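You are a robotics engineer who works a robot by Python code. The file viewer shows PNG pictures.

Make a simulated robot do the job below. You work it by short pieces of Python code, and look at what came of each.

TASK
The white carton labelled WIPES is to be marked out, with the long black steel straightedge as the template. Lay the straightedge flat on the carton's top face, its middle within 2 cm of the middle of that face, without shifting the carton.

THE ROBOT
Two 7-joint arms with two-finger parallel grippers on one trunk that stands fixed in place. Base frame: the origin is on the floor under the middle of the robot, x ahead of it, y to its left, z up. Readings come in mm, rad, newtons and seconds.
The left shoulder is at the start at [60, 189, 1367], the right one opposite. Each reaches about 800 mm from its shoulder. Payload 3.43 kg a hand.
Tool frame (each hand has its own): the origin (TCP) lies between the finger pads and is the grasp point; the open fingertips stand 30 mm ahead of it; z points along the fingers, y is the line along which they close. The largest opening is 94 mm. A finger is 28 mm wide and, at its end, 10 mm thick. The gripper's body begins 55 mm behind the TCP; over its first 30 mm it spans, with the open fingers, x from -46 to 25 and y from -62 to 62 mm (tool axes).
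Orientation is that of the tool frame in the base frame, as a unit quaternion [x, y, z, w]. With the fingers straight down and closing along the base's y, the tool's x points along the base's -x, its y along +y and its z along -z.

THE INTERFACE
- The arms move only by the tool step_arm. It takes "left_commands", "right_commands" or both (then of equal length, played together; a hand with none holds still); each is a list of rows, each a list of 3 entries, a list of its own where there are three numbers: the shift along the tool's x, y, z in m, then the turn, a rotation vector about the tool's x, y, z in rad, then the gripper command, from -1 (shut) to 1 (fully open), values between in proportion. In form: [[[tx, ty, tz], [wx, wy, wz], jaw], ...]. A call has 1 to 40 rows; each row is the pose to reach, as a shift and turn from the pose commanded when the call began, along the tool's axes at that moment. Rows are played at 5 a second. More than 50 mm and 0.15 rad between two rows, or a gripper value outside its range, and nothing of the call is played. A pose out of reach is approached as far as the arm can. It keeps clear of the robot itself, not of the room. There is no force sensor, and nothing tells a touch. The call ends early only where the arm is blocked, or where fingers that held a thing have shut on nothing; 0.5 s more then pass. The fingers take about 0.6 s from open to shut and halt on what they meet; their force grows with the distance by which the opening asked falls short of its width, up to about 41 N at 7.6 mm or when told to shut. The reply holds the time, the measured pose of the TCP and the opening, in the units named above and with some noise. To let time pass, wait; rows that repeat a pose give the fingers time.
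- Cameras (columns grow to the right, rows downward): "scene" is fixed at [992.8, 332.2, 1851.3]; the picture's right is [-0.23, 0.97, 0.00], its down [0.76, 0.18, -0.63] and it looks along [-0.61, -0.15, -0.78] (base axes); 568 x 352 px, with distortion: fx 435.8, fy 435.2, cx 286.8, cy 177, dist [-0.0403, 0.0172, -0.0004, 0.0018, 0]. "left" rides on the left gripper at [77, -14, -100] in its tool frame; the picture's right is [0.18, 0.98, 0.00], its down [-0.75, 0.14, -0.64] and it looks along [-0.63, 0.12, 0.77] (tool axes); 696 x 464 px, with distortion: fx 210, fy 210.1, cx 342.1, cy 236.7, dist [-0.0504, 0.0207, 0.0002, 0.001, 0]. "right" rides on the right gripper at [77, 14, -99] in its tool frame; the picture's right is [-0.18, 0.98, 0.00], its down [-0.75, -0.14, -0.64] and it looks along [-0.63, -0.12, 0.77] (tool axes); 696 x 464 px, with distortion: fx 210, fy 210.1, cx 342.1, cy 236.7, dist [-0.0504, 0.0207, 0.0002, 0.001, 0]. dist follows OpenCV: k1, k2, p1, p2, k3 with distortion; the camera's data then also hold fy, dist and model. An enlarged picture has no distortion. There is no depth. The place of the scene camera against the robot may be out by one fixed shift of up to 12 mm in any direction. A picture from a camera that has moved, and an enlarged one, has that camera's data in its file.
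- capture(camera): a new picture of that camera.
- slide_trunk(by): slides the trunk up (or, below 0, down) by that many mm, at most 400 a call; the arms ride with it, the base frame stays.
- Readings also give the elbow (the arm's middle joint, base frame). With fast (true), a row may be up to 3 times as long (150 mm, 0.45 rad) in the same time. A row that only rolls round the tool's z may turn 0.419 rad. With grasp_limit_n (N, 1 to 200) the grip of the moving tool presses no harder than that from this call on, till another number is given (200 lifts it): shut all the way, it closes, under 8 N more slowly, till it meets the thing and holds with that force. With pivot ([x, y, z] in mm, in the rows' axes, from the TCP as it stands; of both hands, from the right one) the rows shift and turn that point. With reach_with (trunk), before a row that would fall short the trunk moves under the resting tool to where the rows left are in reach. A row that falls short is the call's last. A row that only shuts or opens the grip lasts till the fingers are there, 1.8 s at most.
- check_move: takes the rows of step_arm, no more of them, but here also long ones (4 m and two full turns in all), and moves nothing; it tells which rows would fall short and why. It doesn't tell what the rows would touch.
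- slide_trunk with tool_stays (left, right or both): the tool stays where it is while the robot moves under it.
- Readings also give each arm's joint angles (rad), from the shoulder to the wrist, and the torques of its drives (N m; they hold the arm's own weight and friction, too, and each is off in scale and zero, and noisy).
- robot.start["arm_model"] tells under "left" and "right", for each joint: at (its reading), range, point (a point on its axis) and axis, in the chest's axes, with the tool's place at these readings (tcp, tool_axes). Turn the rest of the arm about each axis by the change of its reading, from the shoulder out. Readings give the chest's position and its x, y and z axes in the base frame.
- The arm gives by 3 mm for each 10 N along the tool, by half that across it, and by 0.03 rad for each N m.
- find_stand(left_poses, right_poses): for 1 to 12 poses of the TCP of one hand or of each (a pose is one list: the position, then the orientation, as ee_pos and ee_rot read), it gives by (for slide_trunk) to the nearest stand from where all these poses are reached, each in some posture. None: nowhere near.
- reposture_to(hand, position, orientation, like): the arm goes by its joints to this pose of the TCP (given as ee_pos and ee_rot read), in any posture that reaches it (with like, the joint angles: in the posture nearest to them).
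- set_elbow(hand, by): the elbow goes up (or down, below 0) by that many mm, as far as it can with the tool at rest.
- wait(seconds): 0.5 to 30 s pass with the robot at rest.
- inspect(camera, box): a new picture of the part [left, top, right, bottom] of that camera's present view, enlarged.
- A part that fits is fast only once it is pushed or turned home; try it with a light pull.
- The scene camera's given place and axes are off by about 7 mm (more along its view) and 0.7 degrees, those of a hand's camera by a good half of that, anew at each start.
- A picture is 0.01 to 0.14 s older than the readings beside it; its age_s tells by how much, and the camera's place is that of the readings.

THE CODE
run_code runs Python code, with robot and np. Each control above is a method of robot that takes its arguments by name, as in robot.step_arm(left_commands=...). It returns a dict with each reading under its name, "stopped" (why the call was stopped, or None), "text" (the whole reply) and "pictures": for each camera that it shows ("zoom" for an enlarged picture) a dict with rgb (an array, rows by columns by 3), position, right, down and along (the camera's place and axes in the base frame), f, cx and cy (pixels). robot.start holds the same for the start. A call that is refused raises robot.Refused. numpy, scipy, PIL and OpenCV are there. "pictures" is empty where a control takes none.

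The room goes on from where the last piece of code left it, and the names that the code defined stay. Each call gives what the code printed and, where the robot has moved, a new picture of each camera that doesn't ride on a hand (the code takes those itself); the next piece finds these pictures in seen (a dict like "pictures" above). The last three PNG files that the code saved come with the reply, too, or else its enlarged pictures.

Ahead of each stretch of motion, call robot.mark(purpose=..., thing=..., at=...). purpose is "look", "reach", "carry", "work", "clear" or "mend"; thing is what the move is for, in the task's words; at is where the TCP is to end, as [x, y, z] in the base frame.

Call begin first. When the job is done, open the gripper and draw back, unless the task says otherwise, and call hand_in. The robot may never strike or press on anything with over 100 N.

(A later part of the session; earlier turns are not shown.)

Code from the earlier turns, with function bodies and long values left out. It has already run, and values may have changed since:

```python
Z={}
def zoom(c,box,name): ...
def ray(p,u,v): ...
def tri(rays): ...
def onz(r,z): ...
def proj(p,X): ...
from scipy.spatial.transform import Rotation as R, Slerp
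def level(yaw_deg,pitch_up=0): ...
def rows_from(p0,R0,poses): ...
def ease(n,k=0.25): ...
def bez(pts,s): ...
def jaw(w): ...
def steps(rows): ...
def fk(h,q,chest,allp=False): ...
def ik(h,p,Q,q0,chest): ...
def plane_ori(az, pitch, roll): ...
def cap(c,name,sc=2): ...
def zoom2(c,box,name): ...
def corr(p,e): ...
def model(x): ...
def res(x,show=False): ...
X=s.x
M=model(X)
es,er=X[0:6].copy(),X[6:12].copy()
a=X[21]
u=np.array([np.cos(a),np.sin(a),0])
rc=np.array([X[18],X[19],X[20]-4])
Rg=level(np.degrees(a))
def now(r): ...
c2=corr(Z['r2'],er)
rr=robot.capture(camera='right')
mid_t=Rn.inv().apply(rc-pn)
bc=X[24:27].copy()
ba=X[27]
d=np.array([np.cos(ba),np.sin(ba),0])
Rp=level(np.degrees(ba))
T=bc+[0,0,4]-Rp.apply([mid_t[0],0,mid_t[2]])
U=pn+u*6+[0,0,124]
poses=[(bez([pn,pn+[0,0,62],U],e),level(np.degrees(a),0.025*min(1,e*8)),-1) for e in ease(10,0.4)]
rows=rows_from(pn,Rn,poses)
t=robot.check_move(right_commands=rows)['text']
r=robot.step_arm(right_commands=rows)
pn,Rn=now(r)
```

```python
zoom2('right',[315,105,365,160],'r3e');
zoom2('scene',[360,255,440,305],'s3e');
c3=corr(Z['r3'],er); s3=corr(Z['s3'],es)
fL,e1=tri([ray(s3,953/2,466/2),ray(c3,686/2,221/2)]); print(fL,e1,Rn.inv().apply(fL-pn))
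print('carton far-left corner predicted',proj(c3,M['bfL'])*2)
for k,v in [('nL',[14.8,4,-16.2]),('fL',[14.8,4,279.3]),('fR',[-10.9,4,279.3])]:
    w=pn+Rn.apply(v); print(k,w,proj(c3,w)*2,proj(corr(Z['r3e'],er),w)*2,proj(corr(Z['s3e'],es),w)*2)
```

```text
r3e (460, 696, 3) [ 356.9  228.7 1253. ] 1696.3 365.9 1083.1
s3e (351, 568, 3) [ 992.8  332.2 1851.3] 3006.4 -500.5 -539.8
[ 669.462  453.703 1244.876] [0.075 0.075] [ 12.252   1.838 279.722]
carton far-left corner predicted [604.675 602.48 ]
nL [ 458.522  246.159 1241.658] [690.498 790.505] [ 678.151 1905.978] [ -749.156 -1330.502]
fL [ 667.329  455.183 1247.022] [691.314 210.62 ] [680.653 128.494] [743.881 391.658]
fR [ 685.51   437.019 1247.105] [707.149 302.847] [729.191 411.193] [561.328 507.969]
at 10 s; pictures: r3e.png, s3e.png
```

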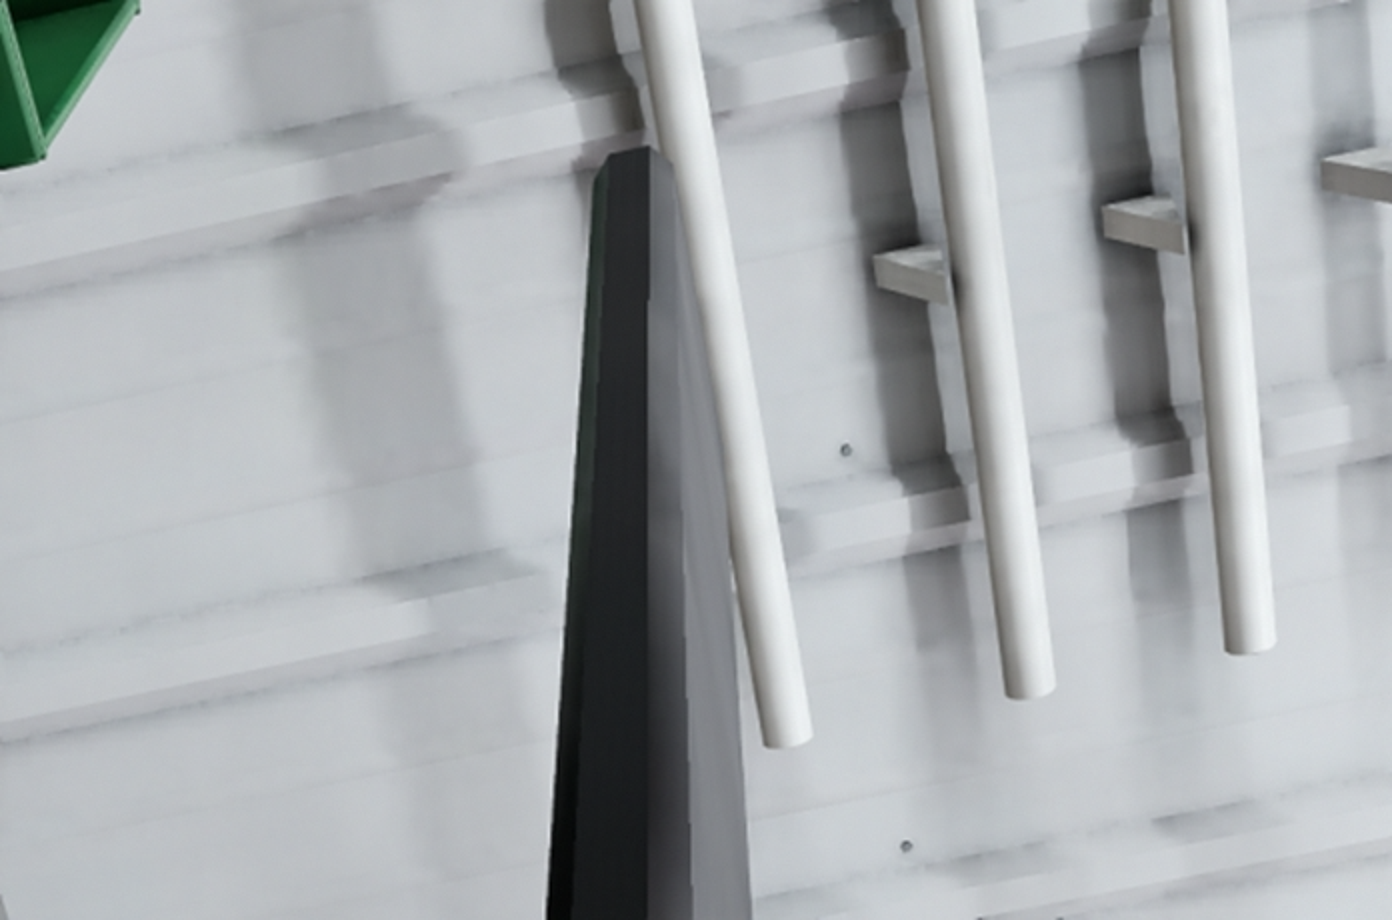

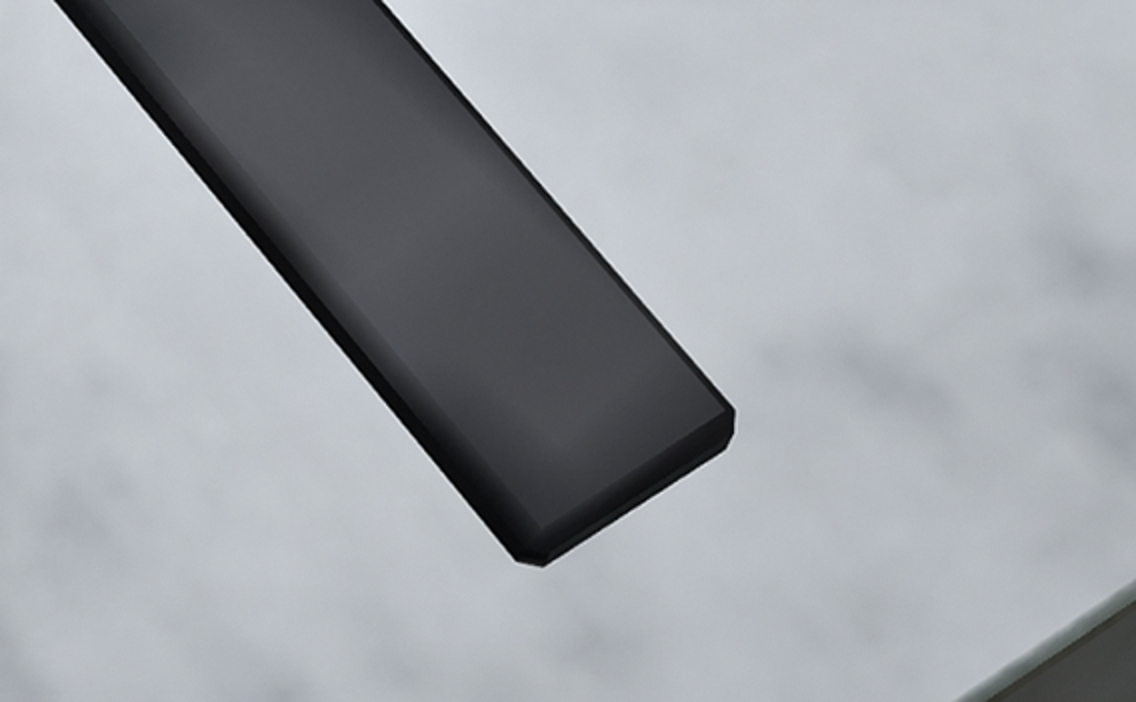

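```python
Rp=level(np.degrees(ba),0.008)
T=bc+[0,0,4.2]-Rp.apply([0.5,-0.5,132]); print(T)
ctrl=[pn,pn+(T-pn)*[.5,.5,0],T+[0,0,38],T+[0,0,30],T+[0,0,22],T]
ss=np.linspace(0,1,600); pts=np.array([bez(ctrl,s) for s in ss])
L=np.r_[0,np.cumsum(np.linalg.norm(np.diff(pts,axis=0)*[1,1,2.6],axis=1))]
sl=Slerp([0,1],R.concatenate([Rn,Rp])); poses=[]
for e in ease(16,0.25):
    p=bez(ctrl,np.interp(e*L[-1],L,ss)); h=min(1,np.linalg.norm((p-pn)[:2])/np.linalg.norm((T-pn)[:2]))
    poses.append((p,sl(h),-1)); print(p-T,round(h,3))
rows=rows_from(pn,Rn,poses); print(steps(rows))
t=robot.check_move(right_commands=rows)['text']; print(t); assert t.startswith('every row')
robot.mark(purpose='carry',thing='long black steel straightedge',at=T.tolist())
r=robot.step_arm(right_commands=rows); print(r['stopped'],r['right_ee_pos'],r['right_ee_rot'],r['right_grip_width'],r['right_joint torques'])
pn,Rn=now(r); print('err',pn-T,(Rp.inv()*Rn).as_rotvec())
zoom2('right',[280,95,400,245],'r4');
zoom2('scene',[165,180,405,352],'s4');
s4=corr(Z['s4'],es)
print([(k,proj(s4,M[k])*2) for k in ['bnL','bnR','bfL','bfR']],proj(s4,bc+[0,0,8])*2)
```

```text
[ 570.724  157.8   1202.442]
[-88.741  87.931  35.559] 0.016
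[-84.293  83.524  35.572] 0.066
[-76.88   76.178  35.619] 0.148
[-66.502  65.895  35.695] 0.263
[-54.641  54.142  35.724] 0.394
[-42.783  42.392  35.581] 0.526
[-30.961  30.678  35.076] 0.657
[-19.342  19.165  33.823] 0.786
[-8.86   8.779 30.916] 0.902
[-2.557  2.533 25.576] 0.972
[-0.541  0.536 19.261] 0.994
[-0.075  0.074 12.845] 0.999
[-0.006  0.006  7.225] 1.0
[-0.     0.     3.211] 1.0
[-0.     0.     0.803] 1.0
[0. 0. 0.] 1
(np.float64(16.7), np.float64(0.032))
every row is in reach
None [572.2, 156.2, 1203.8] [0.344, 0.608, 0.625, 0.348] 12.2 [0.05, -10.35, -9.65, -4.53, -0.06, -0.98, 0.0]
err [ 1.476 -1.6    1.358] [-0.016  0.004  0.007]
r4 (460, 696, 3) [ 448.5  169.2 1216.3] 629.7 354.8 434.7
s4 (351, 568, 3) [ 992.8  332.2 1851.3] 878.6 288.2 -6.2
[('bnL', array([650.203, 161.708])), ('bnR', array([202.064, 280.185])), ('bfL', array([784.933, 491.137])), ('bfR', array([277.947, 647.196]))] [481.015 372.242]
at 14 s; pictures: scene, r4.png, s4.png
```

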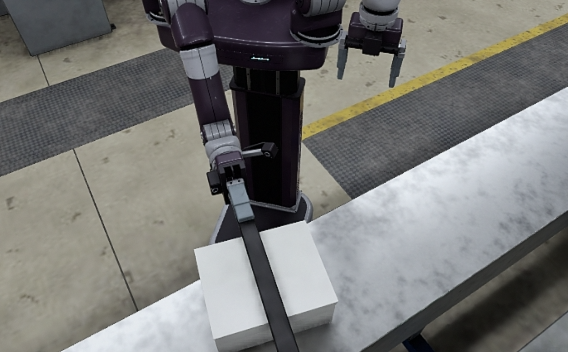

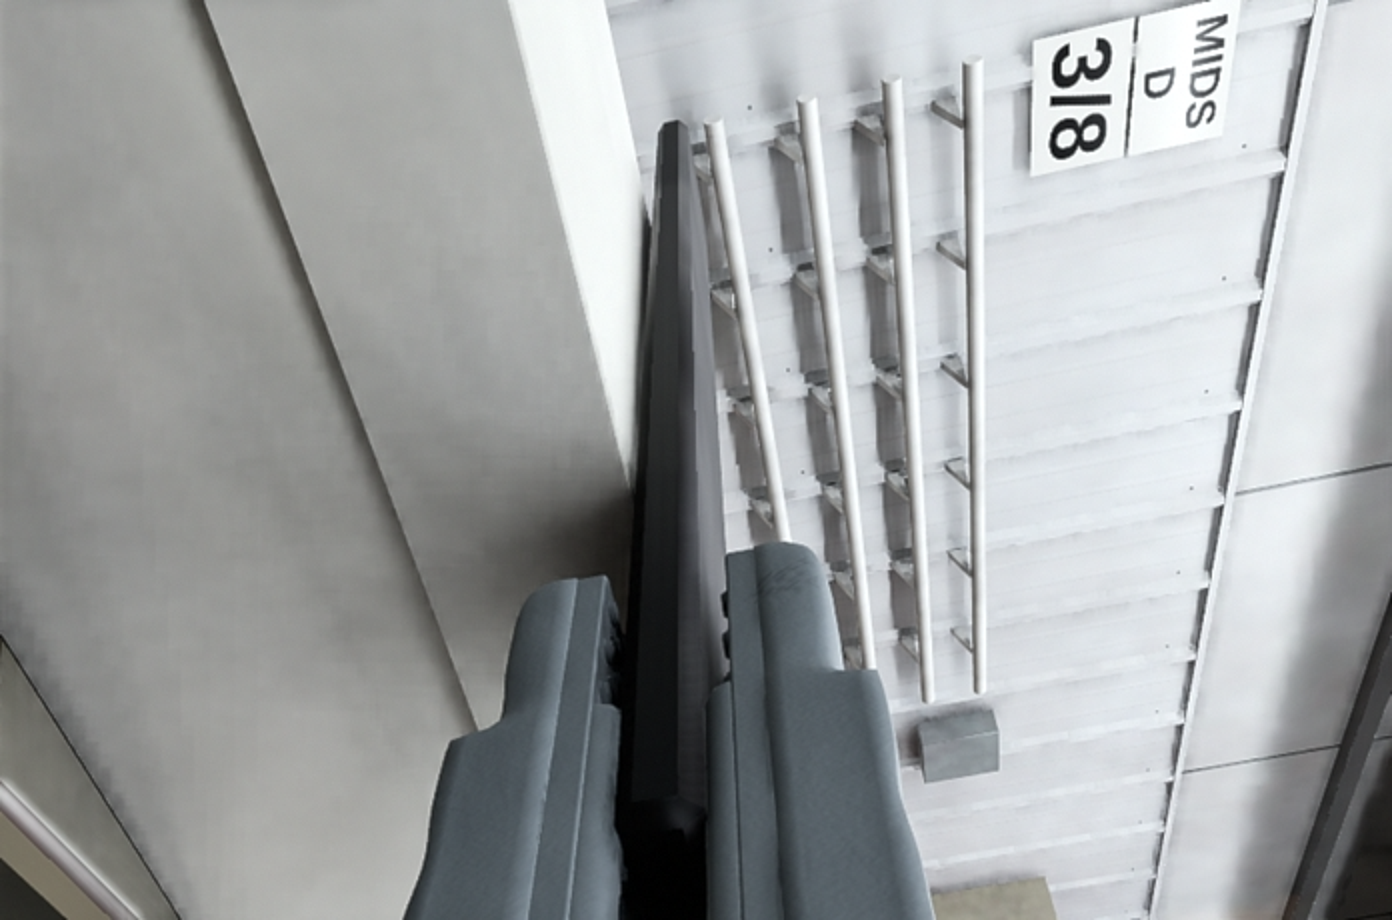

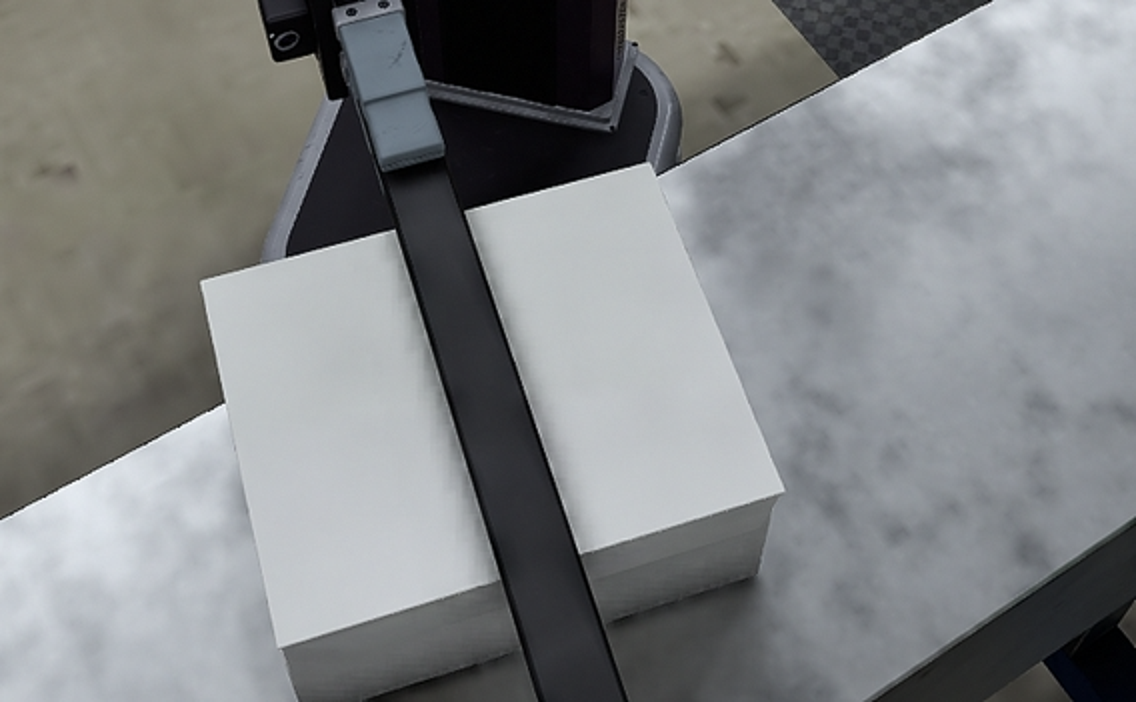

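```python
print('middle off by',pn+Rn.apply([0.5,-0.5,132])-bc)
Rl0=level(np.degrees(ba),0.006)
B=pn-d*125
poses=[(pn+[0,0,0.3],Rl0,-1),(pn+[0,0,0.3],Rl0,jaw(42))]+[(pn+(B-pn)*e,Rl0,jaw(42+30*e)) for e in ease(9,0.4)]
rows=rows_from(pn,Rn,poses)
for w in rows: w[1]=[w[1][0],0,0]     # only the pitch: no twist on the carton
print(steps(rows),rows[0])
t=robot.check_move(right_commands=rows)['text']; print(t); assert t.startswith('every row')
robot.mark(purpose='clear',thing='long black steel straightedge',at=B.tolist())
r=robot.step_arm(right_commands=rows); print(r['stopped'],r['right_ee_pos'],r['right_ee_rot'],r['right_grip_width'],r['right_joint torques'])
zoom2('right',[280,90,400,200],'r5');
zoom2('scene',[165,180,405,352],'s5');
```

```text
middle off by [ 1.156 -1.125  7.638]
(np.float64(23.0), np.float64(0.018)) [[2.0501555921651982e-06, 0.0002999084751967329, 7.1206296906450825e-06], [0.017722854664462592, 0, 0], -1.0]
every row is in reach
None [463.8, 90.8, 1203.6] [0.347, 0.617, 0.617, 0.344] 72.0 [0.38, -7.53, -8.94, -3.42, 0.0, -1.15, -0.05]
r5 (460, 696, 3) [ 339.6  105.1 1219.8] 850.3 357.3 608.4
s5 (351, 568, 3) [ 992.8  332.2 1851.3] 878.6 288.2 -6.2
at 17 s; pictures: scene, r5.png, s5.png
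```

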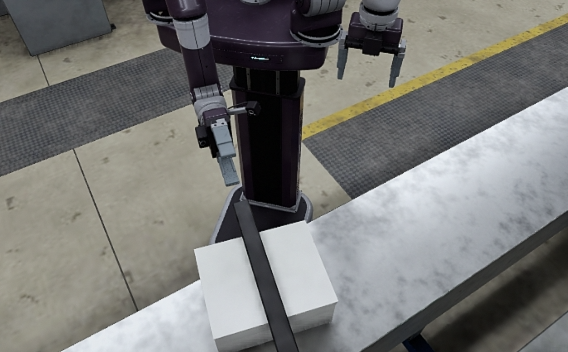

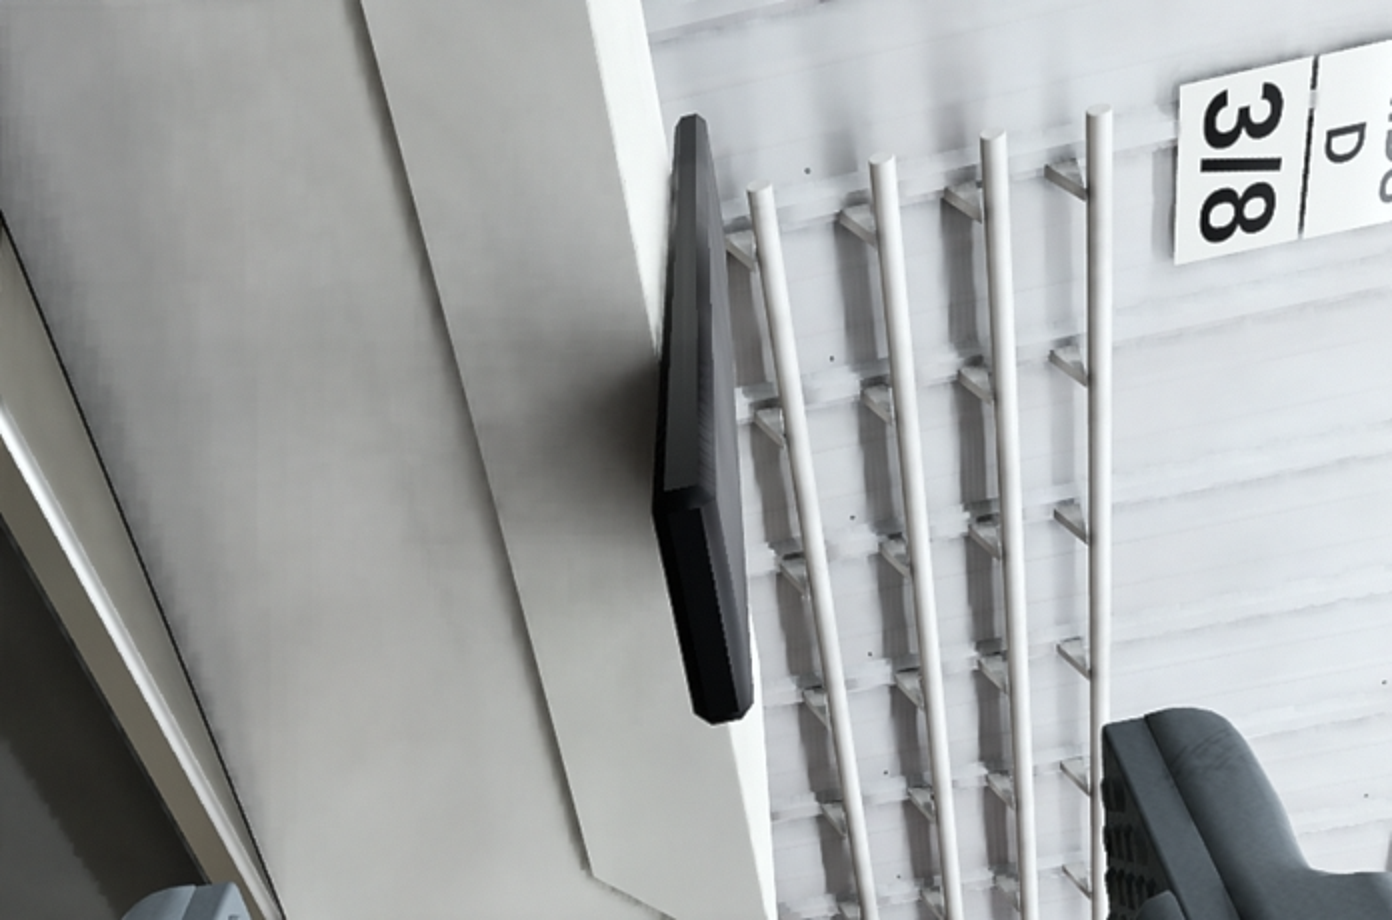

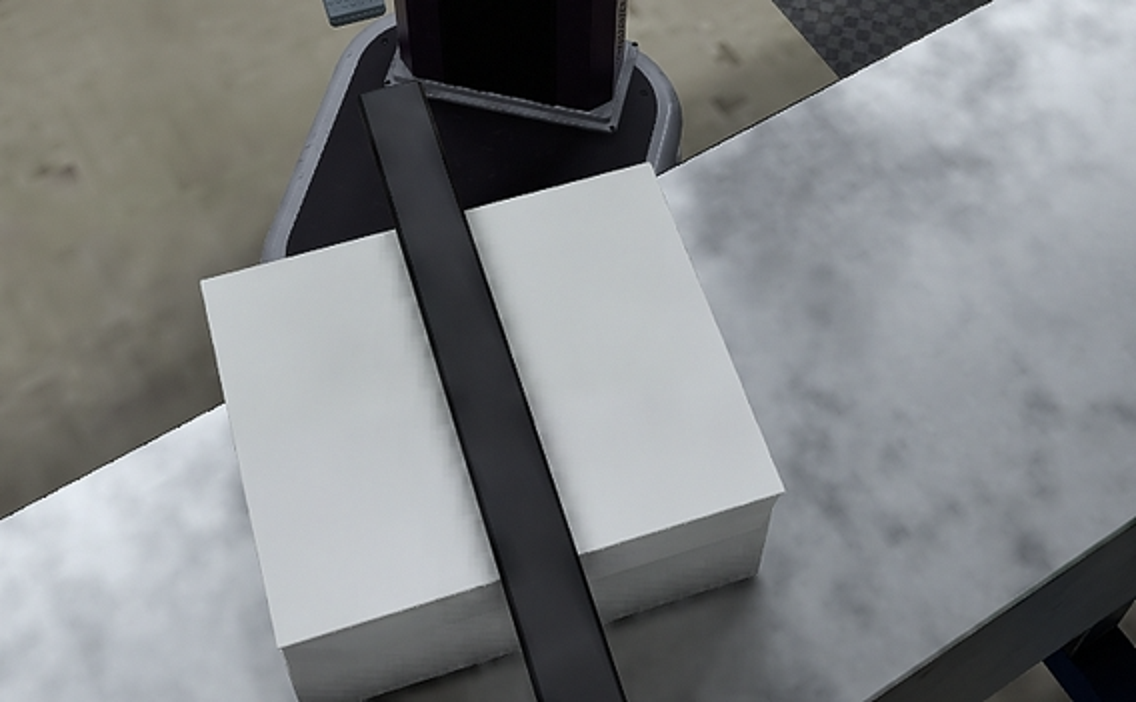

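```python
s5=corr(Z['s5'],es); c5=corr(Z['r5'],er); zt=bc[2]+8
nL,nR=[onz(ray(s5,a_/2,b_/2),zt) for a_,b_ in [(418,84),(365,98)]]
f=onz(ray(s5,583/2,700/2),zt); n0=(nL+nR)/2; dd=(f-n0)/np.linalg.norm(f-n0)
print('middle offset',n0+dd*X[22]/2-bc,'yaw',np.degrees(np.arctan2(dd[1],dd[0])),np.degrees(ba))
print('near corner by two views',tri([ray(s5,418/2,84/2),ray(c5,716/2,497/2)]),'far corner predicted',proj(c5,nL+dd*X[22])*2)
for k,(a_,b_) in {'bnL':(651,162),'bnR':(201,281),'bfL':(784,492),'bfR':(278,647)}.items(): print(k,onz(ray(s5,a_/2,b_/2),bc[2])-M[k])
```

```text
middle offset [2.196 0.871 8.   ] yaw 31.430717373016783 31.14358456559454
near corner by two views (array([ 554.128,  161.27 , 1208.427]), array([0.096, 0.096])) far corner predicted [699.76  124.761]
bnL [0.083 0.377 0.   ]
bnR [ 0.481 -0.318  0.   ]
bfL [ 0.449 -0.275  0.   ]
bfR [-0.061 -0.014  0.   ]
at 17 s; pictures: none, as the robot has not moved
```

Request:
hand_in()

```text
Handed in.
```

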